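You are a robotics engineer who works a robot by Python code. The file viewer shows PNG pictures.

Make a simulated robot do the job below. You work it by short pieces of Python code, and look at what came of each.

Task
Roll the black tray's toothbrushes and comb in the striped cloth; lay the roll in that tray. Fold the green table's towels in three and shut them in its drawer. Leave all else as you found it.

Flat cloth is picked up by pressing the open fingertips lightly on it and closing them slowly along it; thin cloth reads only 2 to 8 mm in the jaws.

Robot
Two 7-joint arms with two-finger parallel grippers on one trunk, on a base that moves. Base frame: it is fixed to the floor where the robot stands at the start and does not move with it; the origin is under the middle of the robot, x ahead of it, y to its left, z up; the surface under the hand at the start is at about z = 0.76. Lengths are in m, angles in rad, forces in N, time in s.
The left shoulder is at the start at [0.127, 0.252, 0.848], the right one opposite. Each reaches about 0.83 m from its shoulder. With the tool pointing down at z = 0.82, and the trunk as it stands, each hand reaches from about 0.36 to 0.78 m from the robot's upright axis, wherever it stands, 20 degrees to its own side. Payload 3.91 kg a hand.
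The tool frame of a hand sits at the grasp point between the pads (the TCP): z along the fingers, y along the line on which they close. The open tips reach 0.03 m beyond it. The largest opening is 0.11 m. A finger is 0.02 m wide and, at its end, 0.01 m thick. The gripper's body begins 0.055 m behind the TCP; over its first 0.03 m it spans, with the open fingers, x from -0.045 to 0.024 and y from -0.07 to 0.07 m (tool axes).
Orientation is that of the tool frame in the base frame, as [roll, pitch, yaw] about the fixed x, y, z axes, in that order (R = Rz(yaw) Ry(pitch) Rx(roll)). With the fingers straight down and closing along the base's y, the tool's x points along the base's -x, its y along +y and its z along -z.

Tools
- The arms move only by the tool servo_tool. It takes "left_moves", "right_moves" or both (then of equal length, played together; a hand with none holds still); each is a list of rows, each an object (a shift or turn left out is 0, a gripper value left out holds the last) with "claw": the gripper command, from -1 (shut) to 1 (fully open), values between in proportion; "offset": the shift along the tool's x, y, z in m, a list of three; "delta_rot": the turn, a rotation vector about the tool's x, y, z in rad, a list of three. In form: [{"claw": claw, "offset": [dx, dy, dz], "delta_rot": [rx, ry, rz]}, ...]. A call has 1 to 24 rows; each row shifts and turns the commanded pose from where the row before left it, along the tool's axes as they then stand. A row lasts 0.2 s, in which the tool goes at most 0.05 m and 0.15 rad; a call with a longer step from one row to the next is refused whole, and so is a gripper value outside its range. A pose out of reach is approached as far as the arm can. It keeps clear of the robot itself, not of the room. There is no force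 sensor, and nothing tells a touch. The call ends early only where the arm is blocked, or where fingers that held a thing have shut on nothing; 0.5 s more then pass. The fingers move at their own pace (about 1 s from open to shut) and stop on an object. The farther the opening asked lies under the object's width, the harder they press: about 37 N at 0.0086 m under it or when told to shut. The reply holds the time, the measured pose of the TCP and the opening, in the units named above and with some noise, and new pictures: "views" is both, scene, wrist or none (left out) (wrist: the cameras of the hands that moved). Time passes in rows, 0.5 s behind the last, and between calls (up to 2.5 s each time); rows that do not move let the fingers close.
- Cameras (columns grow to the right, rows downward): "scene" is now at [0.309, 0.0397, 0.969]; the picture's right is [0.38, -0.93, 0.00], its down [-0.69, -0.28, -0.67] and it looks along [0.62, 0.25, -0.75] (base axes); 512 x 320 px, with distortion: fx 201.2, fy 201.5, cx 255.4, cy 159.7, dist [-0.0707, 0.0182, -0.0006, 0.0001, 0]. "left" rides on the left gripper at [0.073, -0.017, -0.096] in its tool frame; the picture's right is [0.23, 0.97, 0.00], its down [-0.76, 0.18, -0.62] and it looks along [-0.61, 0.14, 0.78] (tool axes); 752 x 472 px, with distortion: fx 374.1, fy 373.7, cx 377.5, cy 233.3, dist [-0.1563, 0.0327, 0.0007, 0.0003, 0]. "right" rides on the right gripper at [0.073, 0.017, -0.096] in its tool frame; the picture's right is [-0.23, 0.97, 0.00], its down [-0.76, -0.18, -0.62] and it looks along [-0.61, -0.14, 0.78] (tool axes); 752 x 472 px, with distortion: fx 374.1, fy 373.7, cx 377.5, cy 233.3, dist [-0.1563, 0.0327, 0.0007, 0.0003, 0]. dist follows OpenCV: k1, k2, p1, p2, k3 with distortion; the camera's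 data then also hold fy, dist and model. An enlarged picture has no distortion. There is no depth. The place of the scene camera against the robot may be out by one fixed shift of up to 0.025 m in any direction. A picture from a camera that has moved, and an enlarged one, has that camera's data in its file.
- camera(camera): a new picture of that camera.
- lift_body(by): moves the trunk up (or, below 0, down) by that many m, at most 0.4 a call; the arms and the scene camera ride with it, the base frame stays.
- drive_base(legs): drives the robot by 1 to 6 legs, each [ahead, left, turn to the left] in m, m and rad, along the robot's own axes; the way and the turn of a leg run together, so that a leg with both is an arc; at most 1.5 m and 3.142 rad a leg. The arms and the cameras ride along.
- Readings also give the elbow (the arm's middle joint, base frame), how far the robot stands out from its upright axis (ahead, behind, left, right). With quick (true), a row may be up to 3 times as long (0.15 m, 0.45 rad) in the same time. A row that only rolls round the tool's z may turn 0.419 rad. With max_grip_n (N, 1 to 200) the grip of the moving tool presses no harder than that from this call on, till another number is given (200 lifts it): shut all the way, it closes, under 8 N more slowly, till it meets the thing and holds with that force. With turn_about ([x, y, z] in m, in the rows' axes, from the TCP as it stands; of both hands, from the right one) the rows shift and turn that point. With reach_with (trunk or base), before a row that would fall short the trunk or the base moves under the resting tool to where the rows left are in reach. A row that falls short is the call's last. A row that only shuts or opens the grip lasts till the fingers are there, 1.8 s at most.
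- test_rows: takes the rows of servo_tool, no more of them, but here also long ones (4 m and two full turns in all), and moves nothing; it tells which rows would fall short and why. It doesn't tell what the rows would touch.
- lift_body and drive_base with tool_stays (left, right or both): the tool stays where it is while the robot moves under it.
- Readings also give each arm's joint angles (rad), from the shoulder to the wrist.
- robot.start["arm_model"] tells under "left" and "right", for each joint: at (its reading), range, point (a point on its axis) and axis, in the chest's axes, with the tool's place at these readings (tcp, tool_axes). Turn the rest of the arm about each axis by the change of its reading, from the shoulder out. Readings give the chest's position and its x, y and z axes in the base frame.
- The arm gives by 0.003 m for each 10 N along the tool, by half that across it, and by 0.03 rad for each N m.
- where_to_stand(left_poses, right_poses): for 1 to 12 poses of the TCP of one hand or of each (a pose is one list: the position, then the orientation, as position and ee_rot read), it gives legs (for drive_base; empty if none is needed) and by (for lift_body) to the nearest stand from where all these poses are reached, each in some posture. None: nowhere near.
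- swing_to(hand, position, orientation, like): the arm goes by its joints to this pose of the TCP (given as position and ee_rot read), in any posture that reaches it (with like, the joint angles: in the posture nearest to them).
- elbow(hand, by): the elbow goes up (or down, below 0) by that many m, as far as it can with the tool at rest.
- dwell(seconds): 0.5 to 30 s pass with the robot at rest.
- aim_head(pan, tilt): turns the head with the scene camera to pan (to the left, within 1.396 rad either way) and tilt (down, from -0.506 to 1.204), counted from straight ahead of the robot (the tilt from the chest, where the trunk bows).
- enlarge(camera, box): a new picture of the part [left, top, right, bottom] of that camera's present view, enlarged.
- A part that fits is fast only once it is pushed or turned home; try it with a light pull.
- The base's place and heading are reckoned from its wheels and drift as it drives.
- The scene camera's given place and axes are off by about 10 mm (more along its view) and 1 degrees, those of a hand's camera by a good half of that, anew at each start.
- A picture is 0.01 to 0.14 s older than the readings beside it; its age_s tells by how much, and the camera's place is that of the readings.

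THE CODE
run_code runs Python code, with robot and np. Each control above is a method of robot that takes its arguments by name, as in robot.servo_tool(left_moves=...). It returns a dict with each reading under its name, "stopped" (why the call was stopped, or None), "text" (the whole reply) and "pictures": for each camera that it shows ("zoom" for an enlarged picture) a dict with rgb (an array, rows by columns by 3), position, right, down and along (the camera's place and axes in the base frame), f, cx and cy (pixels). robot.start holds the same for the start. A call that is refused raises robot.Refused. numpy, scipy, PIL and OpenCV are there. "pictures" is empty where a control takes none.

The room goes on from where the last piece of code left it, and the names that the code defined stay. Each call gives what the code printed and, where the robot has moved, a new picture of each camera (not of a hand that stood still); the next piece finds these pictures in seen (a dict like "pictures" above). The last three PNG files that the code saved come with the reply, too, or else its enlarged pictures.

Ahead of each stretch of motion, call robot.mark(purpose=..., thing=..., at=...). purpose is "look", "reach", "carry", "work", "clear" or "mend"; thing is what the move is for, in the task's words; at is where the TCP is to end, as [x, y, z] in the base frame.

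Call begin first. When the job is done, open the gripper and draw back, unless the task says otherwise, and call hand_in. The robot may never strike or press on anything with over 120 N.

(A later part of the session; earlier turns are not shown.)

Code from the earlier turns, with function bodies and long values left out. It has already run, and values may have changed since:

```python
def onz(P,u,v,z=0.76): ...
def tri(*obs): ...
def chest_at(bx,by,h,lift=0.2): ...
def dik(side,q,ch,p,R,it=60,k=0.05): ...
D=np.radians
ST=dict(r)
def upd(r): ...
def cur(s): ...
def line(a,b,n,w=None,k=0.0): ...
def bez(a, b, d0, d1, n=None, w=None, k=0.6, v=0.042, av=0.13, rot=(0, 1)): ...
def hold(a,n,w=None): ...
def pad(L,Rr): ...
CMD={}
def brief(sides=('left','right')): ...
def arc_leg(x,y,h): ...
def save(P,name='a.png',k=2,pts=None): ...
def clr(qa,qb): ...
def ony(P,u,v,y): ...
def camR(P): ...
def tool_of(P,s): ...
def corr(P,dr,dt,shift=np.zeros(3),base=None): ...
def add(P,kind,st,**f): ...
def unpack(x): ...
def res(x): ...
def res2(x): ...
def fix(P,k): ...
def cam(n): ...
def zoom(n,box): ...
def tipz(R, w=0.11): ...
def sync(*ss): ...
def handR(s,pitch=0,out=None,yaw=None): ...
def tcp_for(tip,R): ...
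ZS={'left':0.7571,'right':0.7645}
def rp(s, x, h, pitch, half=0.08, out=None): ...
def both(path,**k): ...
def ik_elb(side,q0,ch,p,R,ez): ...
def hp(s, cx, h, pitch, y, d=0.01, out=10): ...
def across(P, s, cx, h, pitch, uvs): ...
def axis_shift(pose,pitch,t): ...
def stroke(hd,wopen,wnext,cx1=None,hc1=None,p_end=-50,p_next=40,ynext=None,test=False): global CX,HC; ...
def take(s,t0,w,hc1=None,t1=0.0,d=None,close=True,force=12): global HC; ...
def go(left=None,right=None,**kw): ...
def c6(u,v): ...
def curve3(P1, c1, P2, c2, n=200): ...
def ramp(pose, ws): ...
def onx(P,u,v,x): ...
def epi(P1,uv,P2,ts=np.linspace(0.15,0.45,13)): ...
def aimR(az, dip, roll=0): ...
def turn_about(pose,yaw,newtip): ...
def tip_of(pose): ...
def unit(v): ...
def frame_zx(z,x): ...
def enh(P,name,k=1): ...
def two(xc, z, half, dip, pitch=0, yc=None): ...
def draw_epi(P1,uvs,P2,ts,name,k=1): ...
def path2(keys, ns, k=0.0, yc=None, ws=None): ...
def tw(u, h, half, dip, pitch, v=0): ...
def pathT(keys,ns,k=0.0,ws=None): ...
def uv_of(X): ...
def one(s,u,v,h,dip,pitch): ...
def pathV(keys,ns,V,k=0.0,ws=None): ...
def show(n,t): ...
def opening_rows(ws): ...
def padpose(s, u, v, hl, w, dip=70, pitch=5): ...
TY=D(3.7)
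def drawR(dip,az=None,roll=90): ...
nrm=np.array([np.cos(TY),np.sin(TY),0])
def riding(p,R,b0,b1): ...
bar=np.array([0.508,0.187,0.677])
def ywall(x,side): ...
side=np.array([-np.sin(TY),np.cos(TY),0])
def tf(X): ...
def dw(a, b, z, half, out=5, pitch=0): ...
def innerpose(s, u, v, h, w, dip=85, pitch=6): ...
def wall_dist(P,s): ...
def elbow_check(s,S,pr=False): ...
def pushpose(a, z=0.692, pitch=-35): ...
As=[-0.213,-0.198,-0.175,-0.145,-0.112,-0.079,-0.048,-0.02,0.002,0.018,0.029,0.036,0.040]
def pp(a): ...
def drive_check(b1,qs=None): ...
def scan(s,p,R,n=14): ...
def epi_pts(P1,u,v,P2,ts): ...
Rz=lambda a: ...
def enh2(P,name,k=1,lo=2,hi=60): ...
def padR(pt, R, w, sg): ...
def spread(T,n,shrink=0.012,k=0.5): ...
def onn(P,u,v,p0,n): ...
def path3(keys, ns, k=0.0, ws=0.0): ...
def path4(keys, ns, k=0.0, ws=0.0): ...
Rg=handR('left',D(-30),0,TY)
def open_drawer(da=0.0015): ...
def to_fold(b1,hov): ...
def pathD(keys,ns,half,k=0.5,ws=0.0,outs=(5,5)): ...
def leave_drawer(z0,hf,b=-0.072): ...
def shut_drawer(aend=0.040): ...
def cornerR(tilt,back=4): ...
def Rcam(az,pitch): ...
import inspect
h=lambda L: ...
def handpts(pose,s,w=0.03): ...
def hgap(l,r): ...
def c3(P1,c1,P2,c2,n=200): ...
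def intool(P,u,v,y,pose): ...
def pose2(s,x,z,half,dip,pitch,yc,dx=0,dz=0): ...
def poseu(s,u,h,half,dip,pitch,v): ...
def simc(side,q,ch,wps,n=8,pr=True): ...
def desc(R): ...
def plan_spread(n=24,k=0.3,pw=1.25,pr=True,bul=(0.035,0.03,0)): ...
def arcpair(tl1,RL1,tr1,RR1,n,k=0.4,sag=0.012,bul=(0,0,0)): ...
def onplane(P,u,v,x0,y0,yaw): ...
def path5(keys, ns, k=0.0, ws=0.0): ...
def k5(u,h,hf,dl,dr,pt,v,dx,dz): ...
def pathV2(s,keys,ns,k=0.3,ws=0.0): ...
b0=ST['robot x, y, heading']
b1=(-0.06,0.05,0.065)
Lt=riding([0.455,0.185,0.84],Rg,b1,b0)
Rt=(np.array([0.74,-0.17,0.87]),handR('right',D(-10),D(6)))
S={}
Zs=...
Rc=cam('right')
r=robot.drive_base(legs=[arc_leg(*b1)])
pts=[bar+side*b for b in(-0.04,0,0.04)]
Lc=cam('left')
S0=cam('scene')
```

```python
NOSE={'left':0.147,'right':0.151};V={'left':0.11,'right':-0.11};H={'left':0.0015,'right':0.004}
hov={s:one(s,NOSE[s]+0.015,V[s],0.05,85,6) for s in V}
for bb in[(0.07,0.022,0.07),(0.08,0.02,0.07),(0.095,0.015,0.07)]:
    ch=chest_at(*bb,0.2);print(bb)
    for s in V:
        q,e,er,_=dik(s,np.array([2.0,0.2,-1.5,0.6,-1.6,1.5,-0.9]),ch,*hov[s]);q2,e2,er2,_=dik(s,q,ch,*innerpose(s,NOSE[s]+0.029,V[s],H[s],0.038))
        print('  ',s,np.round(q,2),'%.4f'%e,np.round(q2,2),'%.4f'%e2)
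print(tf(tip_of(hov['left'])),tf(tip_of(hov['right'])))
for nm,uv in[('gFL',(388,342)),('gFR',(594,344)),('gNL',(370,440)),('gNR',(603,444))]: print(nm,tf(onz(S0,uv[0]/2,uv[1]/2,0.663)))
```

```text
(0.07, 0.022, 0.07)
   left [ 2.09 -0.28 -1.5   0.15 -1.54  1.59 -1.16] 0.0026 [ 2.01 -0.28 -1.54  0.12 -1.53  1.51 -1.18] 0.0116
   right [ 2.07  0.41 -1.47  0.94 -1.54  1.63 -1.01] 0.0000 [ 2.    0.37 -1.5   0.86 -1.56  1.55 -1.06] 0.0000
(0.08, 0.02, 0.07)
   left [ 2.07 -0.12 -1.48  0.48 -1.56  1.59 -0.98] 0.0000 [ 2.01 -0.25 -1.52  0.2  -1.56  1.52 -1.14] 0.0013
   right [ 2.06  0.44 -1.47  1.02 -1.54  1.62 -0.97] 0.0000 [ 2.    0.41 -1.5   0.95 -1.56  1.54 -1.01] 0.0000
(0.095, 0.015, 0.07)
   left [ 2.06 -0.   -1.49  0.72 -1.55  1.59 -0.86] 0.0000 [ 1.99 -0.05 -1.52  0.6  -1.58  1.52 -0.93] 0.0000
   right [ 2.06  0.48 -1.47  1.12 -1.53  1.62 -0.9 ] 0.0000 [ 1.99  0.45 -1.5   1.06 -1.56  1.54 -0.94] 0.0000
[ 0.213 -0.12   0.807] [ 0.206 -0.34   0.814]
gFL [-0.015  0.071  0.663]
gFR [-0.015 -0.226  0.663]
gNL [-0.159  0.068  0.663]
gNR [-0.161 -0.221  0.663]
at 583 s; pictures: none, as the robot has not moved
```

```python
robot.mark(purpose='reach',thing='red towel, folded',at=[float(x) for x in hov['left'][0]])
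to_fold((0.095,0.017,0.07),hov)
Lc=cam('left');Rc=cam('right')
pts=lambda s:[tip_of(one(s,NOSE[s]+du,V[s]+dv,0.761+0.008-ZS[s],85,0)) for du in(0,0.029) for dv in(0,0.035*np.sign(V[s]))]
save(Lc,'a.png',1,pts('left'));save(Rc,'b.png',1,pts('right'))
```

```text
left wall clearance 0.133 end q [ 2.08  0.   -1.5   0.74 -1.54  1.59 -0.85] elbow [0.34 0.3  1.03]
right wall clearance 0.145 end q [ 2.13  0.48 -1.6   1.13 -1.44  1.56 -0.91] elbow [ 0.35 -0.31  1.04]
left hand would fall short: row 4 (row 4: joint 4 at its end (1 is at the shoulder); short by 0.013 m and 0.017 rad; another posture of the arm reaches the last pose; with reach_with the robot looks for a place from which the rows are in reach)
at 583 s; pictures: scene, a.png, b.png
```

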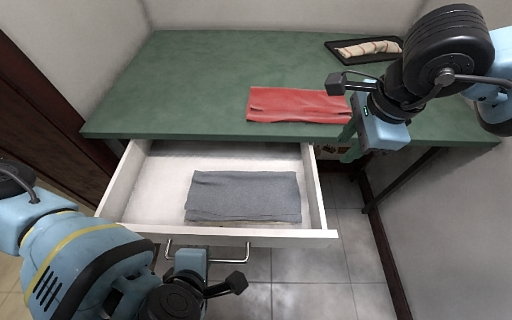

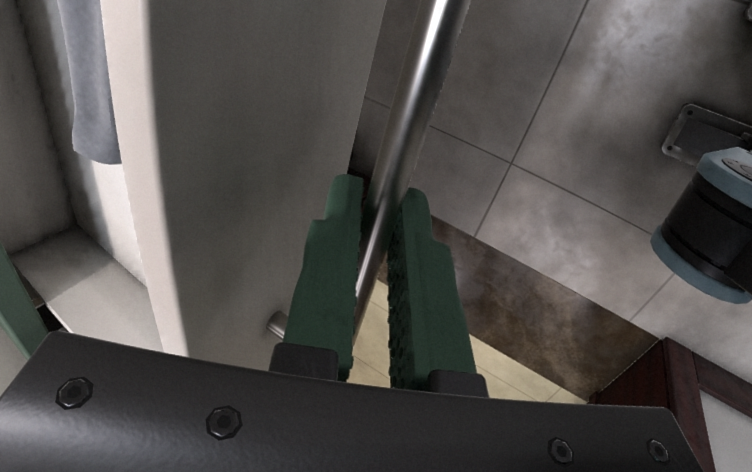

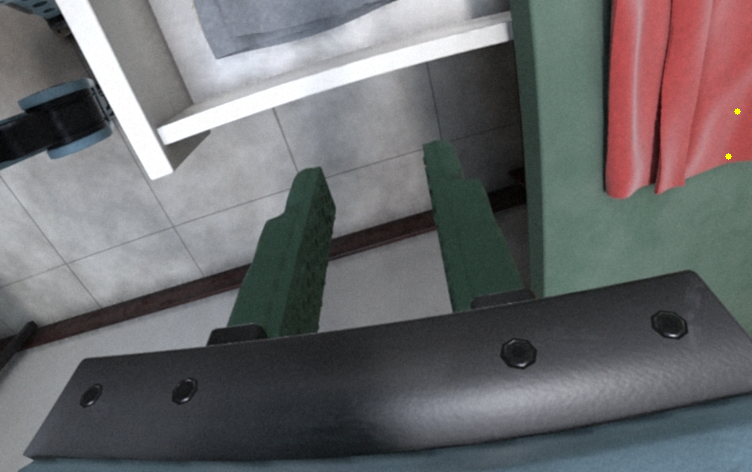

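```python
b1=(0.095,0.017,0.07);b0=ST['robot x, y, heading']
Lt=riding(*hov['left'],b1,b0);Rt=riding(*hov['right'],b1,b0)
p0=cur('left')[0].copy()
a0=(p0,Rg);a1=(p0+[-0.004,0,0.022],handR('left',D(-26),0,TY));a2=(p0+[0.001,0,0.058],handR('left',D(-18),0,TY));a3=(p0+[0.014,0,0.09],handR('left',D(-11),0,TY))
SL=[a0+(0.038,),a1+(0.038,),a2+(0.038,),a3+(0.038,)]+bez(a3,Lt,np.array([0.045,0,0.07]),np.array([-0.1,0,0.02]),n=10,w=0.038,k=0.3)
SR=hold(CMD['right'],4,0.038)+bez(CMD['right'],Rt,np.array([0.03,0,0]),np.array([-0.03,0,0.01]),n=10,w=0.038,k=0.6)
for a in SL[:7]:
    p,R=a[:2];print([tf(p+R@[0,sg*(0.019+0.01),0.03]) for sg in(-1,1)])
ok=go(left=SL,right=SR,test=True)
```

```text
[array([-0.222,  0.   ,  0.676]), array([-0.272,  0.   ,  0.647])]
[array([-0.227,  0.   ,  0.695]), array([-0.279,  0.   ,  0.67 ])]
[array([-0.224,  0.   ,  0.726]), array([-0.279,  0.   ,  0.708])]
[array([-0.214, -0.001,  0.754]), array([-0.271, -0.001,  0.743])]
[array([-0.197, -0.004,  0.773]), array([-0.254, -0.004,  0.763])]
[array([-0.172, -0.011,  0.789]), array([-0.229, -0.011,  0.781])]
[array([-0.141, -0.021,  0.801]), array([-0.199, -0.02 ,  0.794])]
left wall clearance 0.134 end q [ 2.07  0.   -1.49  0.74 -1.54  1.59 -0.85] elbow [0.34 0.3  1.03]
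right wall clearance 0.145 end q [ 2.13  0.48 -1.6   1.13 -1.44  1.56 -0.91] elbow [ 0.35 -0.31  1.04]
every row is in reach
at 583 s; pictures: scene
```

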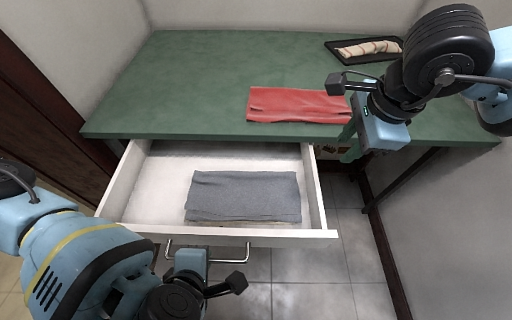

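```python
robot.mark(purpose='reach',thing='red towel, folded',at=[float(x) for x in hov['left'][0]])
go(left=SL,right=SR,max_grip_n=200,quiet=True)
r=robot.drive_base(legs=[arc_leg(*b1)]);upd(r);sync();print(r['stopped'],ST['robot x, y, heading']);brief()
Lc=cam('left');Rc=cam('right')
save(Lc,'a.png',1,pts('left'));save(Rc,'b.png',1,pts('right'))
```

```text
None [0.0985, 0.0173, 0.062]
  l [0.7312 0.0831 0.8366] z [-0.1  -0.09 -0.99] open 0.0378 q [ 2.05 -0.   -1.41  0.73 -1.62  1.63 -0.85] elb [0.49 0.26 1.02]
  r [ 0.7382 -0.1424  0.8446] z [-0.11  0.09 -0.99] open 0.0389 q [ 2.12  0.49 -1.57  1.13 -1.45  1.57 -0.9 ] elb [ 0.51 -0.34  1.04]
at 589 s; pictures: scene, right, left, a.png, b.png
```

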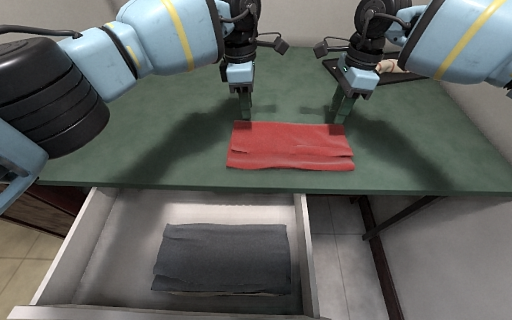

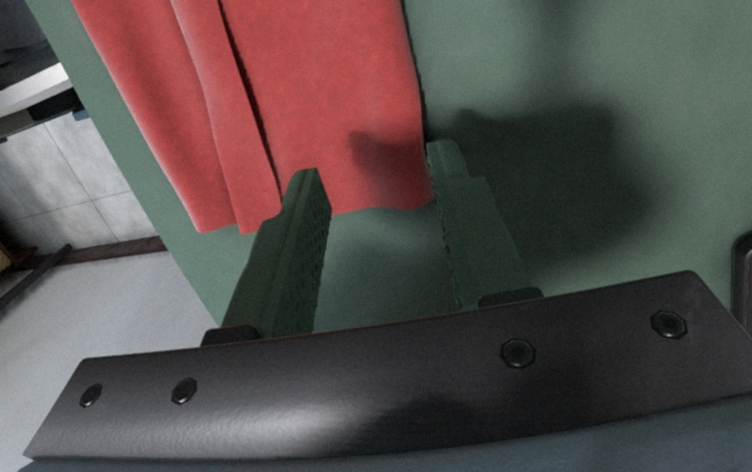

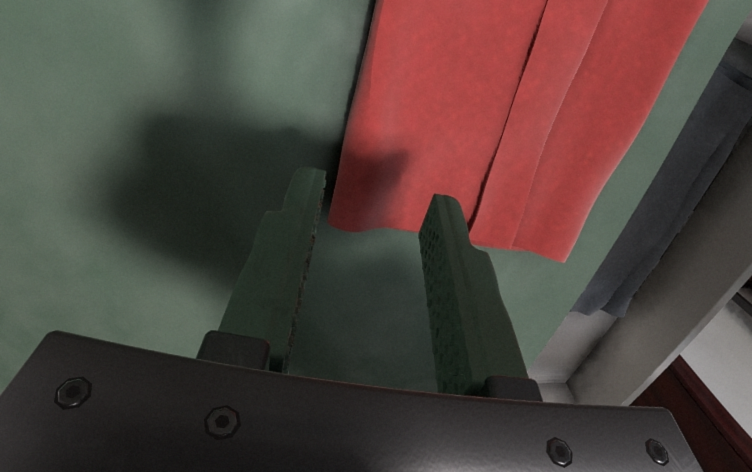

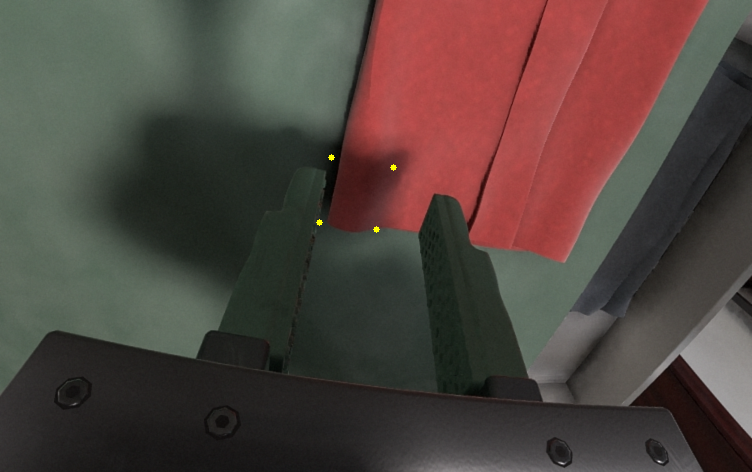

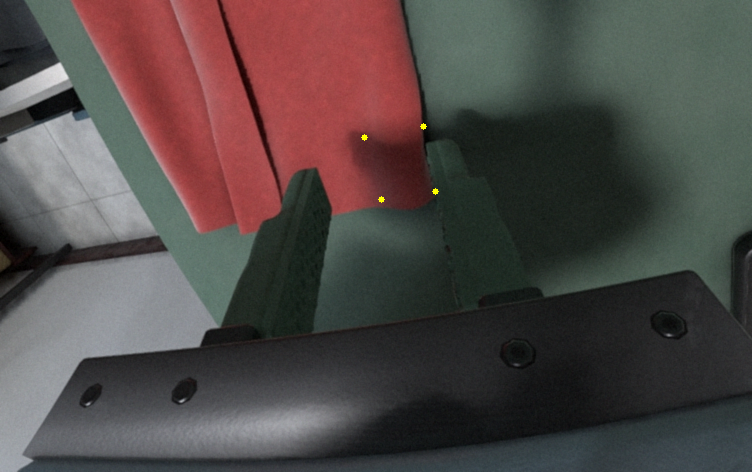

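```python
for nm,P,uvs in[('L',Lc,[(329,224),(340,160),(352,105),(420,232)]),('R',Rc,[(427,175),(422,120),(415,70),(345,213)])]:
    print(nm,[uv_of(onz(P,*uv,0.769)) for uv in uvs])
UP={'left':0.184,'right':0.181};W0={'left':0.041,'right':0.039};V={'left':0.112,'right':-0.114}
S={}
for s in V:
    a=innerpose(s,UP[s],V[s],H[s]+0.012,W0[s]);b=innerpose(s,UP[s],V[s],H[s],W0[s])
    S[s]=line(CMD[s],a,2,W0[s],k=0.3)+[b+(W0[s],)]*2
if go(left=S['left'],right=S['right'],test=True):
    r=go(left=S['left'],right=S['right'])
    Lc=cam('left');Rc=cam('right')
```

```text
L [(0.152, 0.146), (0.151, 0.111), (0.152, 0.085), (0.2, 0.144)]
R [(0.153, -0.136), (0.151, -0.107), (0.15, -0.084), (0.202, -0.151)]
left wall clearance 0.236 end q [ 1.98 -0.01 -1.45  0.71 -1.64  1.54 -0.87] elbow [0.49 0.26 1.  ]
right wall clearance 0.204 end q [ 2.05  0.46 -1.6   1.07 -1.48  1.5  -0.95] elbow [ 0.51 -0.33  1.02]
every row is in reach
t 589.5
  l [0.7301 0.0849 0.7871] z [-0.1  -0.09 -0.99] open 0.0409 q [ 1.97 -0.01 -1.44  0.71 -1.65  1.55 -0.88] elb [0.49 0.26 1.  ]
  r [ 0.7441 -0.1459  0.7973] z [-0.1   0.09 -0.99] open 0.0389 q [ 2.04  0.47 -1.58  1.07 -1.49  1.5  -0.95] elb [ 0.51 -0.33  1.02]
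   lag l [ 0.0002 -0.0004  0.0009] 0.003
   lag r [ 0.0005 -0.0004  0.0011] 0.008
at 590 s; pictures: scene, right, left
```

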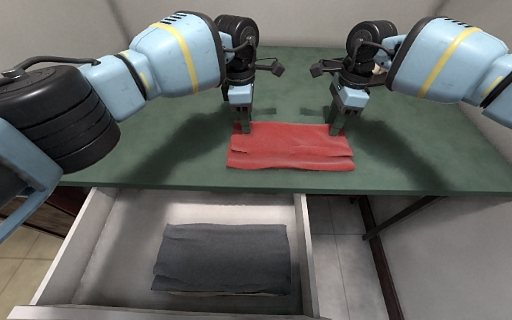

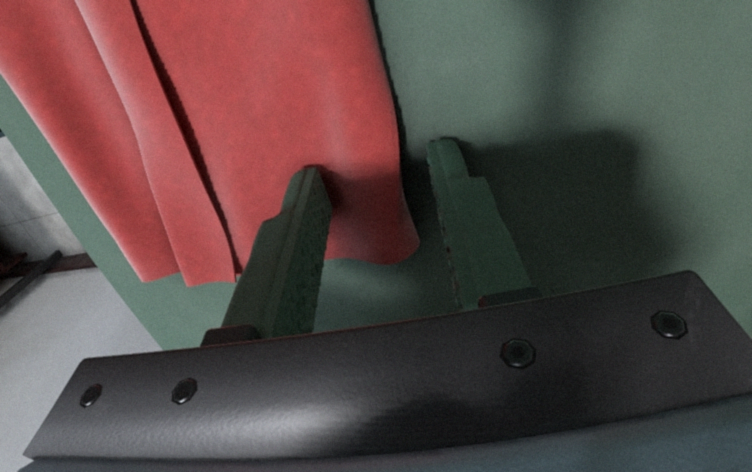

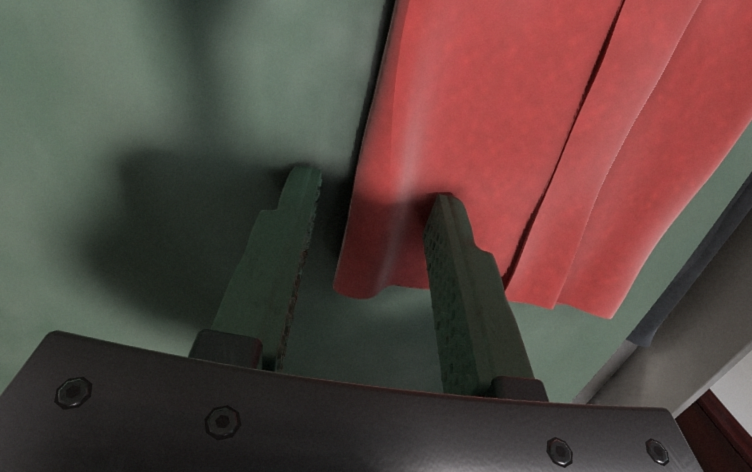

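```python
S={s:[innerpose(s,UP[s],V[s],H[s],max(w,0.007))+(w,) for w in(0.033,0.027,0.021,0.015,0.009,0.003,0.0,0.0)] for s in V}
robot.mark(purpose='reach',thing='red towel, folded',at=[float(x) for x in S['left'][-1][0]])
r=go(left=S['left'],right=S['right'])
Zl=zoom('left',[250,100,520,330]);Zr=zoom('right',[250,80,520,310]);enh2(Zl,'a.png',1,2,80);enh2(Zr,'b.png',1,2,80)
```

```text
t 592.2
  l [0.7142 0.0838 0.7917] z [-0.09 -0.09 -0.99] open 0.0042 q [ 1.97  0.07 -1.44  0.89 -1.65  1.55 -0.77] elb [0.49 0.29 0.99]
  r [ 0.7284 -0.1461  0.7982] z [-0.1   0.08 -0.99] open 0.0095 q [ 2.04  0.51 -1.59  1.18 -1.5   1.5  -0.88] elb [ 0.5  -0.35  1.02]
   lag l [ 0.0012 -0.0007  0.0037] 0.010
   lag r [0.0007 0.0002 0.0003] 0.005
at 592 s; pictures: scene, right, left, a.png, b.png
```

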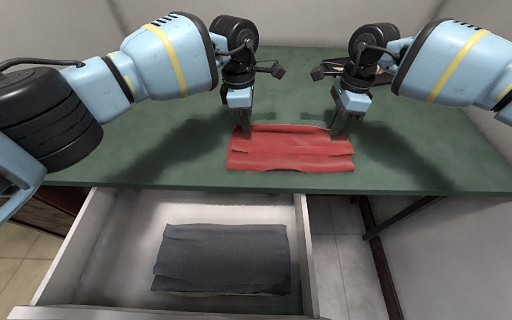

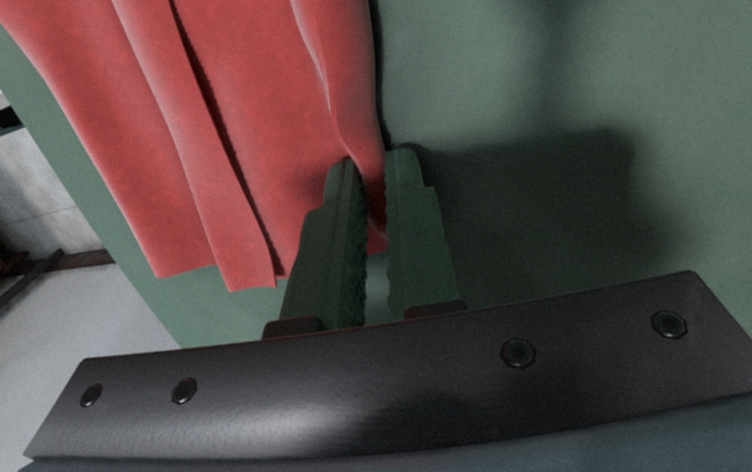

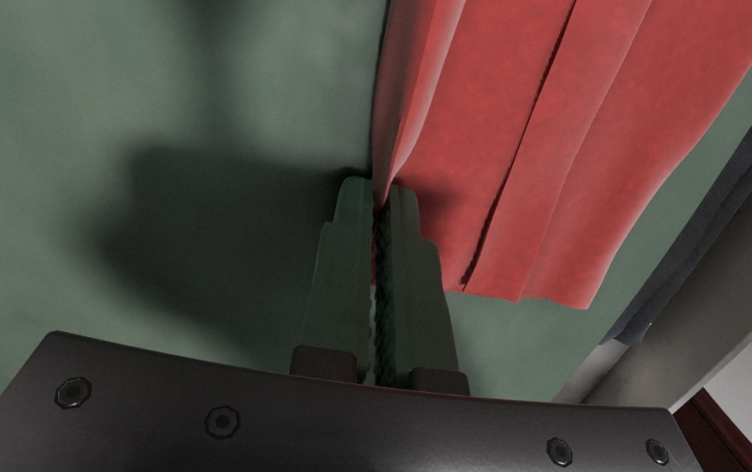

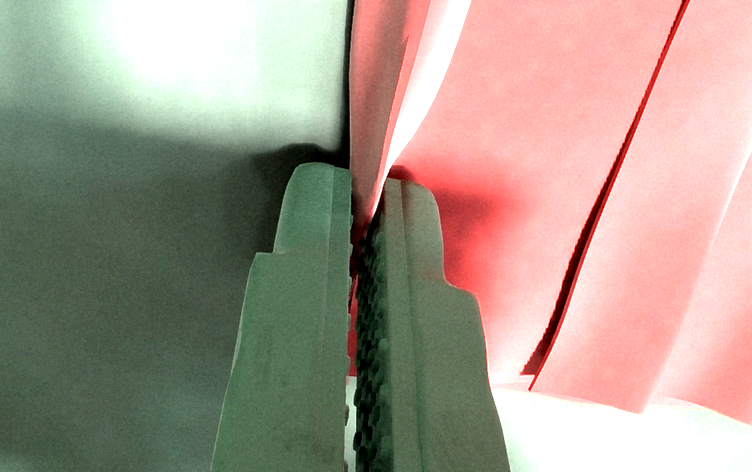

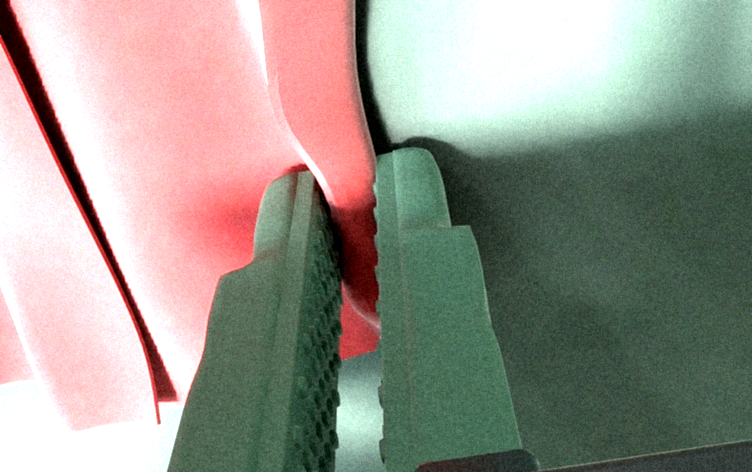

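```python
S={}
for s in V:
    u0=UP[s]-0.0035
    S[s]=pathV2(s,[(u0,H[s]+0.002,0,85,6),(u0+0.005,0.03,0,85,6),(0.216,0.095,0,85,3),(0.268,0.138,0,85,0)],[2,3,3],k=0.3)
if go(left=S['left'],right=S['right'],test=True):
    robot.mark(purpose='carry',thing='red towel',at=[float(x) for x in S['left'][-1][0]])
    r=go(left=S['left'],right=S['right'])
    Zs=zoom('scene',[200,60,400,200]);enh2(Zs,'a.png',2,1,85)
```

```text
left wall clearance 0.138 end q [ 2.15  0.29 -1.38  1.54 -1.54  1.68 -0.34] elbow [0.48 0.36 1.06]
right wall clearance 0.121 end q [ 2.27  0.77 -1.52  1.76 -1.41  1.61 -0.55] elbow [ 0.46 -0.42  1.08]
every row is in reach
t 594.3
  l [0.6229 0.0797 0.9246] z [-0.   -0.09 -1.  ] open 0.0033 q [ 2.12  0.29 -1.34  1.54 -1.57  1.71 -0.33] elb [0.48 0.36 1.05]
  r [ 0.6347 -0.1504  0.9322] z [-0.01  0.09 -1.  ] open 0.0068 q [ 2.26  0.76 -1.5   1.76 -1.42  1.62 -0.55] elb [ 0.46 -0.42  1.08]
   lag l [ 0.0004 -0.0002 -0.0004] 0.010
   lag r [ 0.0005  0.0006 -0.0002] 0.002
at 594 s; pictures: scene, right, left, a.png
```

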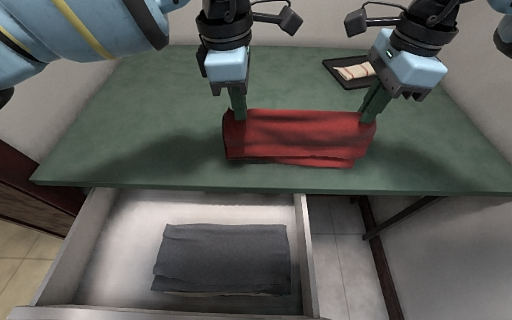

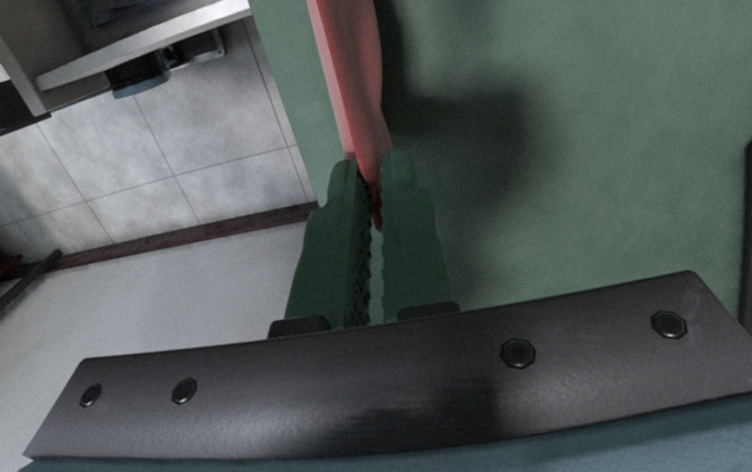

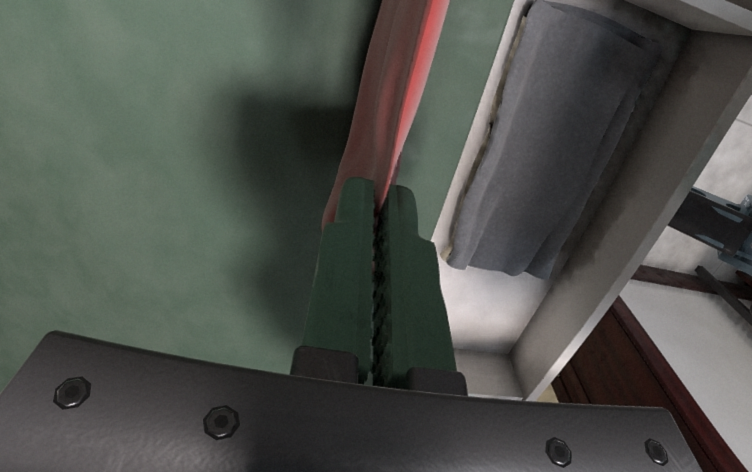

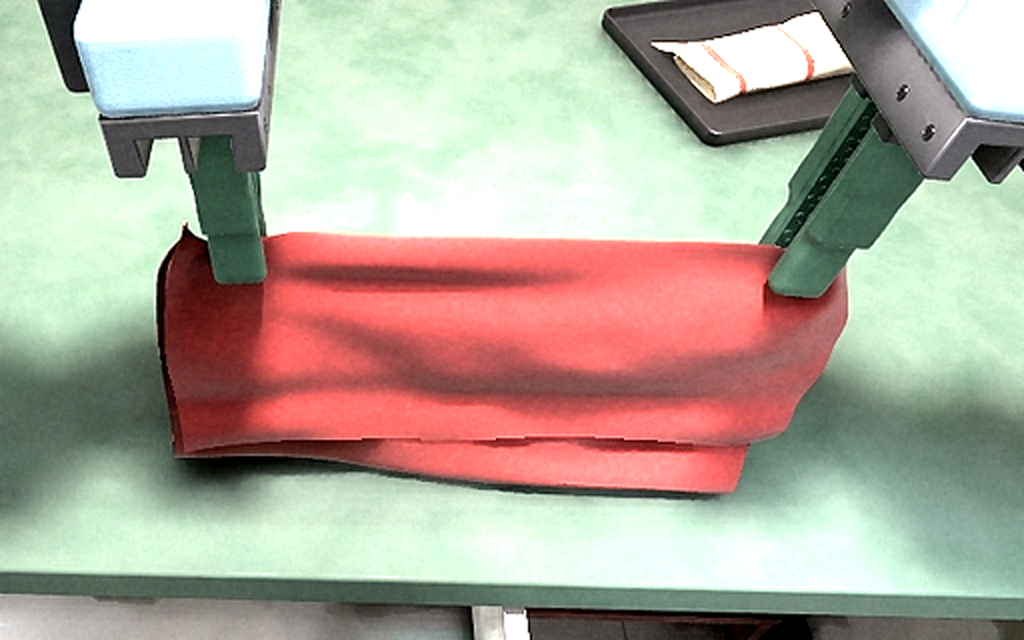

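```python
robot.mark(purpose='carry',thing='red towel',at=[0.47,0.11,0.70])
b1=(0.062,0.022,0.072)
r=robot.drive_base(legs=[arc_leg(*b1)]);upd(r);sync();print(r['stopped'],ST['robot x, y, heading'])
tl,tr=tip_of(CMD['left']),tip_of(CMD['right']);m=tf((tl+tr)/2);hf=np.linalg.norm((tl-tr)[:2])/2;yw=np.degrees(np.arctan2(-(tl-tr)[0],(tl-tr)[1])-TY);print(m,hf,yw)
K=[(m[0],m[1],0.899,0,yw),(0,-0.18,0.912,5,0),(-0.10,-0.11,0.888,12,0),(-0.156,-0.078,0.837,16,0),(-0.162,-0.075,0.804,16,0),(-0.142,-0.075,0.779,14,0),(-0.10,-0.075,0.741,9,0),(-0.062,-0.075,0.697,3,0),(-0.046,-0.075,0.673,0,0)]
S=pathD(K,[3,3,3,2,2,3,3,2],hf)
print(len(S['left']),S['left'][0][0]-CMD['left'][0],S['right'][0][0]-CMD['right'][0])
ok=go(left=S['left'],right=S['right'],test=True)
S0=cam('scene');save(S0,'a.png',2,[bar*[1,1,0]+nrm*a+side*b+[0,0,z] for a,b,z in[(-0.015,0.071,0.663),(-0.015,-0.226,0.663),(-0.16,0.068,0.663),(-0.16,-0.221,0.663),(-0.196,0,0.727),(0.038,0,0.761),(0.038,-0.2,0.761)]])
```

```text
None [0.058, 0.0222, 0.075]
[ 0.071 -0.217  0.898] 0.11275225548832686 -0.19597974677219482
21 [-0.0113  0.0039  0.0055] [-0.0112  0.004   0.0058]
left wall clearance 0.052 end q [ 1.73  0.81 -1.6   2.07 -1.97  1.34 -0.29] elbow [0.33 0.52 0.95]
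right wall clearance 0.131 end q [ 1.95  0.45 -1.84  1.96 -1.88  1.23  0.02] elbow [ 0.47 -0.32  0.98]
every row is in reach
at 596 s; pictures: scene, right, left, a.png
```

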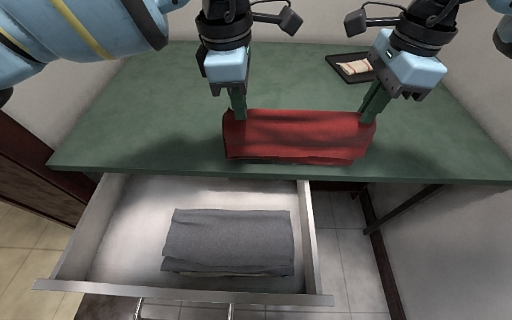

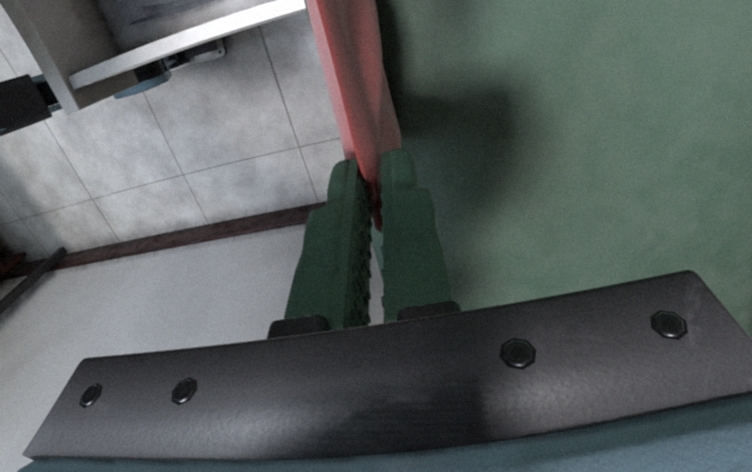

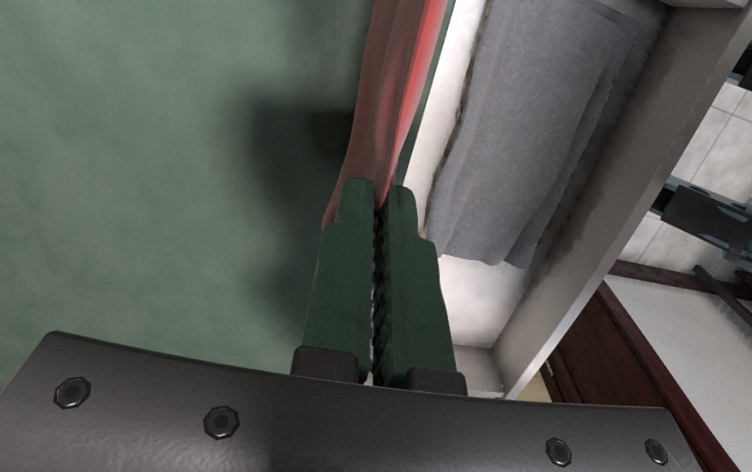

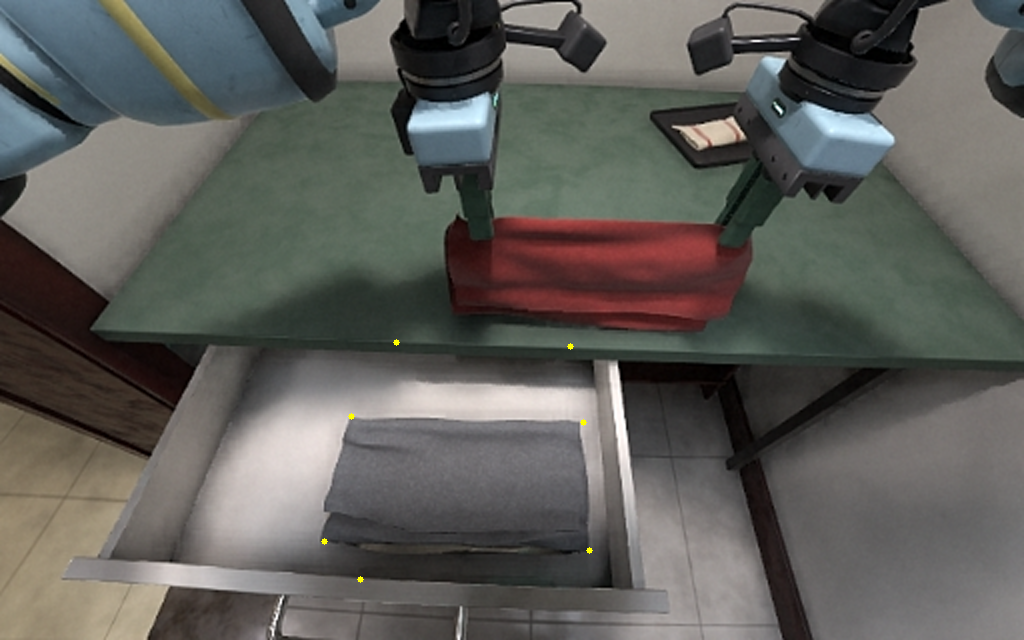

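```python
robot.mark(purpose='carry',thing='red towel',at=[float(x) for x in S['left'][-1][0]])
r=go(left=S['left'],right=S['right'])
Zs=zoom('scene',[130,170,330,300]);enh2(Zs,'a.png',2,1,85)
```

```text
t 601.0
  l [0.4589 0.2239 0.6992] z [ 0.   -0.08 -1.  ] open 0.0033 q [ 1.64  0.8  -1.5   2.07 -1.99  1.4  -0.31] elb [0.32 0.51 0.93]
  r [ 0.4738 -0.0051  0.7071] z [-0.01  0.09 -1.  ] open 0.0068 q [ 1.93  0.46 -1.82  1.96 -1.89  1.24  0.01] elb [ 0.47 -0.32  0.98]
   lag l [-0.0006 -0.0004  0.0002] 0.004
   lag r [-0.0006  0.0008  0.0007] 0.004
at 601 s; pictures: scene, right, left, a.png
```

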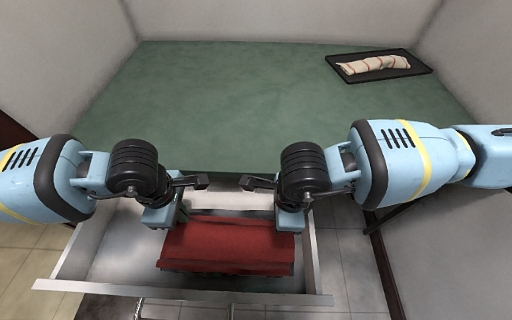

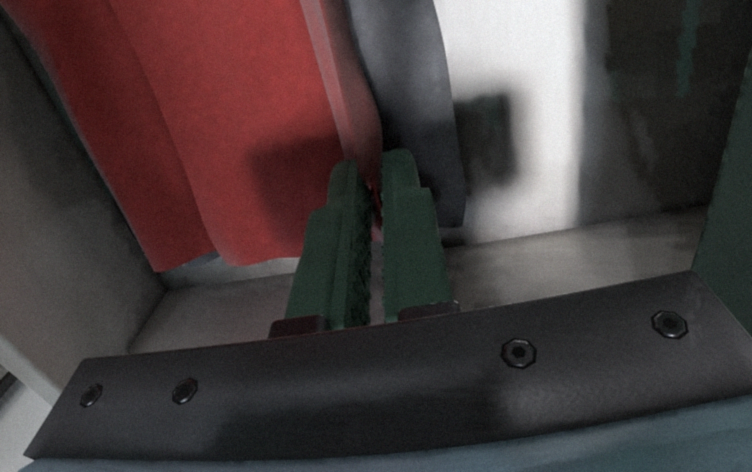

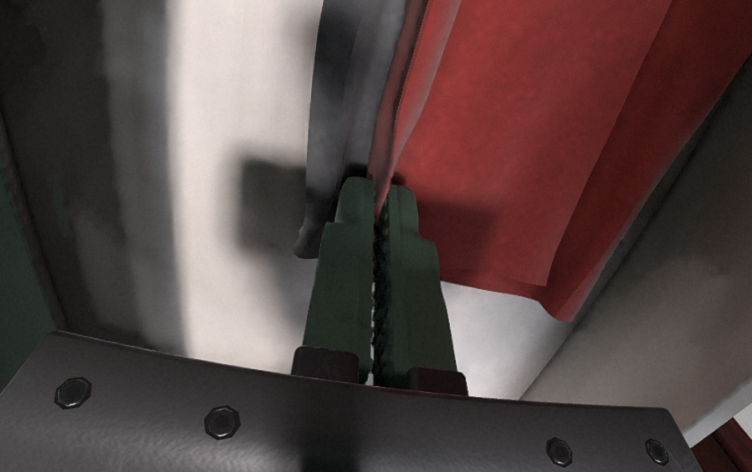

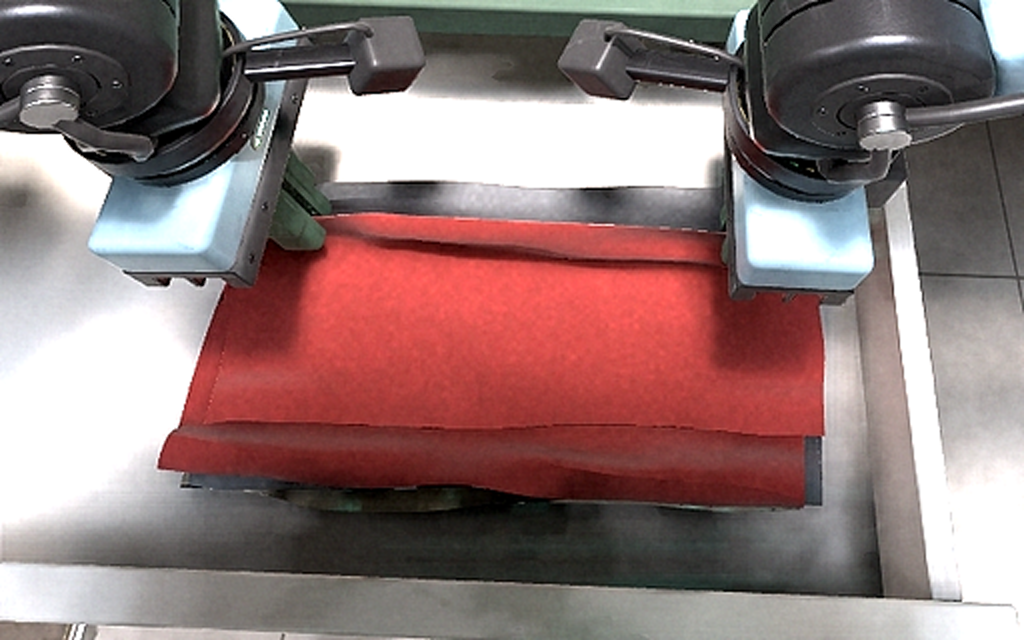

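```python
S=leave_drawer(0.673,hf,b=-0.075)
if go(left=S['left'],right=S['right'],test=True):
    robot.mark(purpose='clear',thing='red towel',at=[float(x) for x in S['left'][-1][0]])
    r=go(left=S['left'],right=S['right'])
    Zs=zoom('scene',[130,170,330,300]);enh2(Zs,'a.png',2,1,85)
```

```text
left wall clearance 0.064 end q [ 1.86  0.79 -1.44  2.43 -1.86  1.68  0.02] elbow [0.35 0.51 0.98]
right wall clearance 0.114 end q [ 2.26  0.83 -1.54  1.96 -1.43  1.47 -0.43] elbow [ 0.42 -0.43  1.08]
every row is in reach
t 603.9
  l [0.4041 0.21   0.8207] z [ 0.11  0.01 -0.99] open 0.0000 q [ 1.83  0.79 -1.4   2.44 -1.87  1.7   0.02] elb [0.34 0.51 0.98]
  r [ 0.5593 -0.1196  0.9211] z [ 0.04  0.18 -0.98] open 0.0370 q [ 2.27  0.83 -1.55  1.97 -1.43  1.46 -0.42] elb [ 0.42 -0.43  1.08]
   lag l [-0.0009  0.      0.0007] 0.004
   lag r [-0.0007  0.0004  0.0011] 0.005
at 604 s; pictures: scene, right, left, a.png
```

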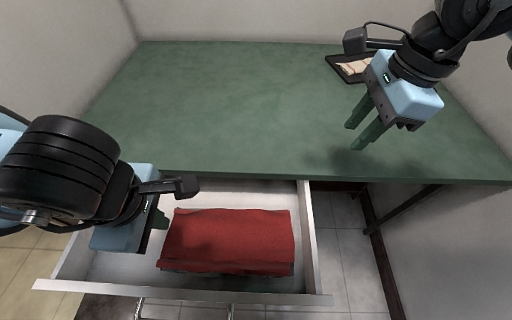

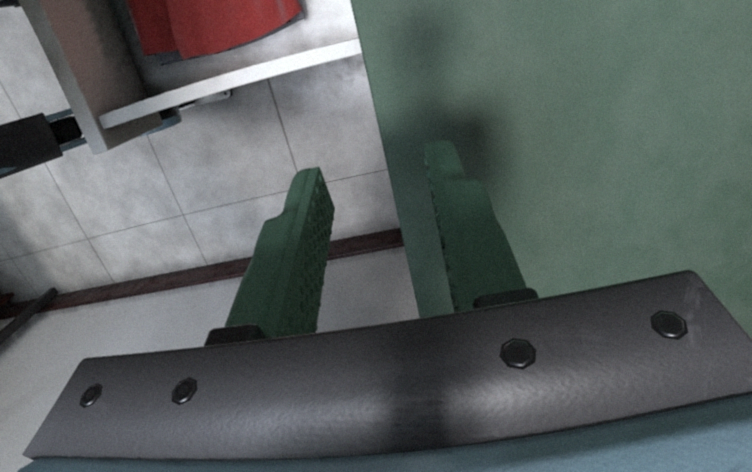

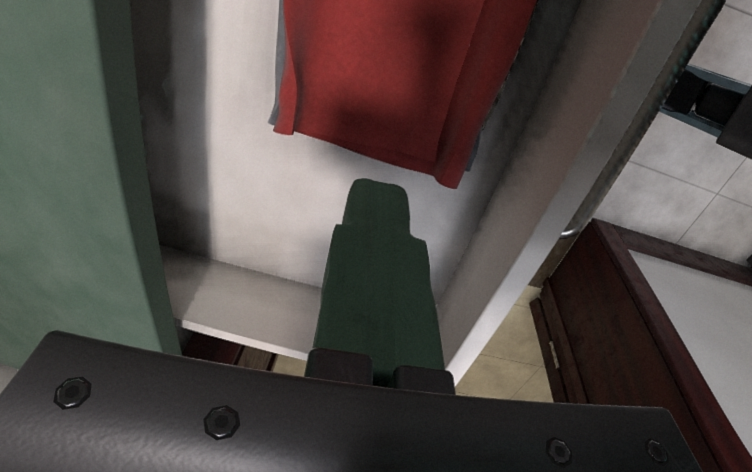

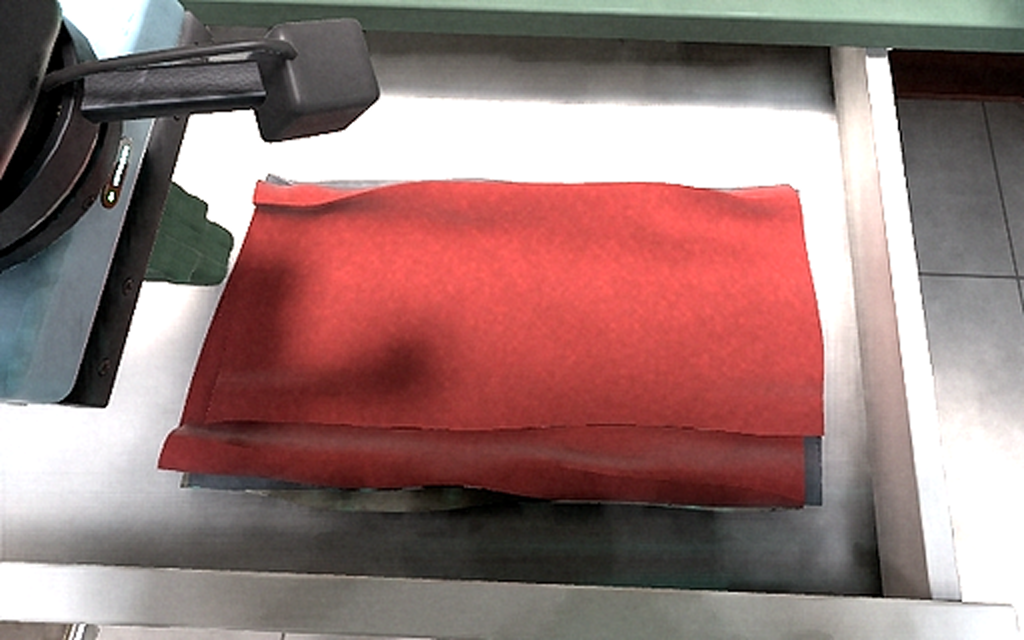

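```python
for nm,uv in[('far L',(258,182)),('far M',(540,182)),('far R',(798,188)),('flap L',(208,421)),('flap M',(500,429)),('flap R',(824,434)),('near L',(159,467)),('near M',(480,489)),('near R',(804,506))]:
    print(nm,tf(onz(Zs,uv[0]/2,uv[1]/2,0.673)))
Lc=cam('left')
for nm,a,b in[('near L',(457,188),(159,467)),('far L',(275,131),(258,182))]:
    X,e=tri((Lc,*a),(Zs,b[0]/2,b[1]/2));print(nm,tf(X),e)
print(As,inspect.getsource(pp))
```

```text
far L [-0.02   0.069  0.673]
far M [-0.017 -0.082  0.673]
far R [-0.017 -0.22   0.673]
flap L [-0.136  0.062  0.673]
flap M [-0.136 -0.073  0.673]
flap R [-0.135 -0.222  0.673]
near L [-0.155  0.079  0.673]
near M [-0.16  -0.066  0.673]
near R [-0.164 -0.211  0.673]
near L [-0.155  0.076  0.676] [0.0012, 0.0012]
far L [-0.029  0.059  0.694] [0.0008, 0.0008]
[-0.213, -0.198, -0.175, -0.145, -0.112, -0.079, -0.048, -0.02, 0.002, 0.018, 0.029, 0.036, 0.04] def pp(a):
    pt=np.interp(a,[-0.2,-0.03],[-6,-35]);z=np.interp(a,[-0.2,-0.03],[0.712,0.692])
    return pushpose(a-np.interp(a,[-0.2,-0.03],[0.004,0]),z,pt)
at 604 s; pictures: none, as the robot has not moved
```

```python
shut_drawer(aend=0.040)
Lc=cam('left');S0=cam('scene');save(S0,'a.png',2,[bar+side*b for b in(-0.06,0,0.06)]);save(Lc,'c.png',1,[bar+side*b for b in(-0.06,0,0.06)])
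```

```text
None [-0.0448, 0.0488, 0.069]
left wall clearance 0.137 end q [ 1.83  0.49 -1.71  1.75 -2.53  1.24 -0.08] elbow [0.3  0.45 0.95]
every row is in reach
t 609.9
  l [0.5226 0.188  0.7178] z [ 0.57  0.04 -0.82] open 0.0000 q [ 1.76  0.5  -1.62  1.76 -2.56  1.29 -0.13] elb [0.29 0.46 0.93]
   lag l [-0.0027 -0.0001  0.0012] 0.006
at 610 s; pictures: scene, right, left, b.png, a.png, c.png
```

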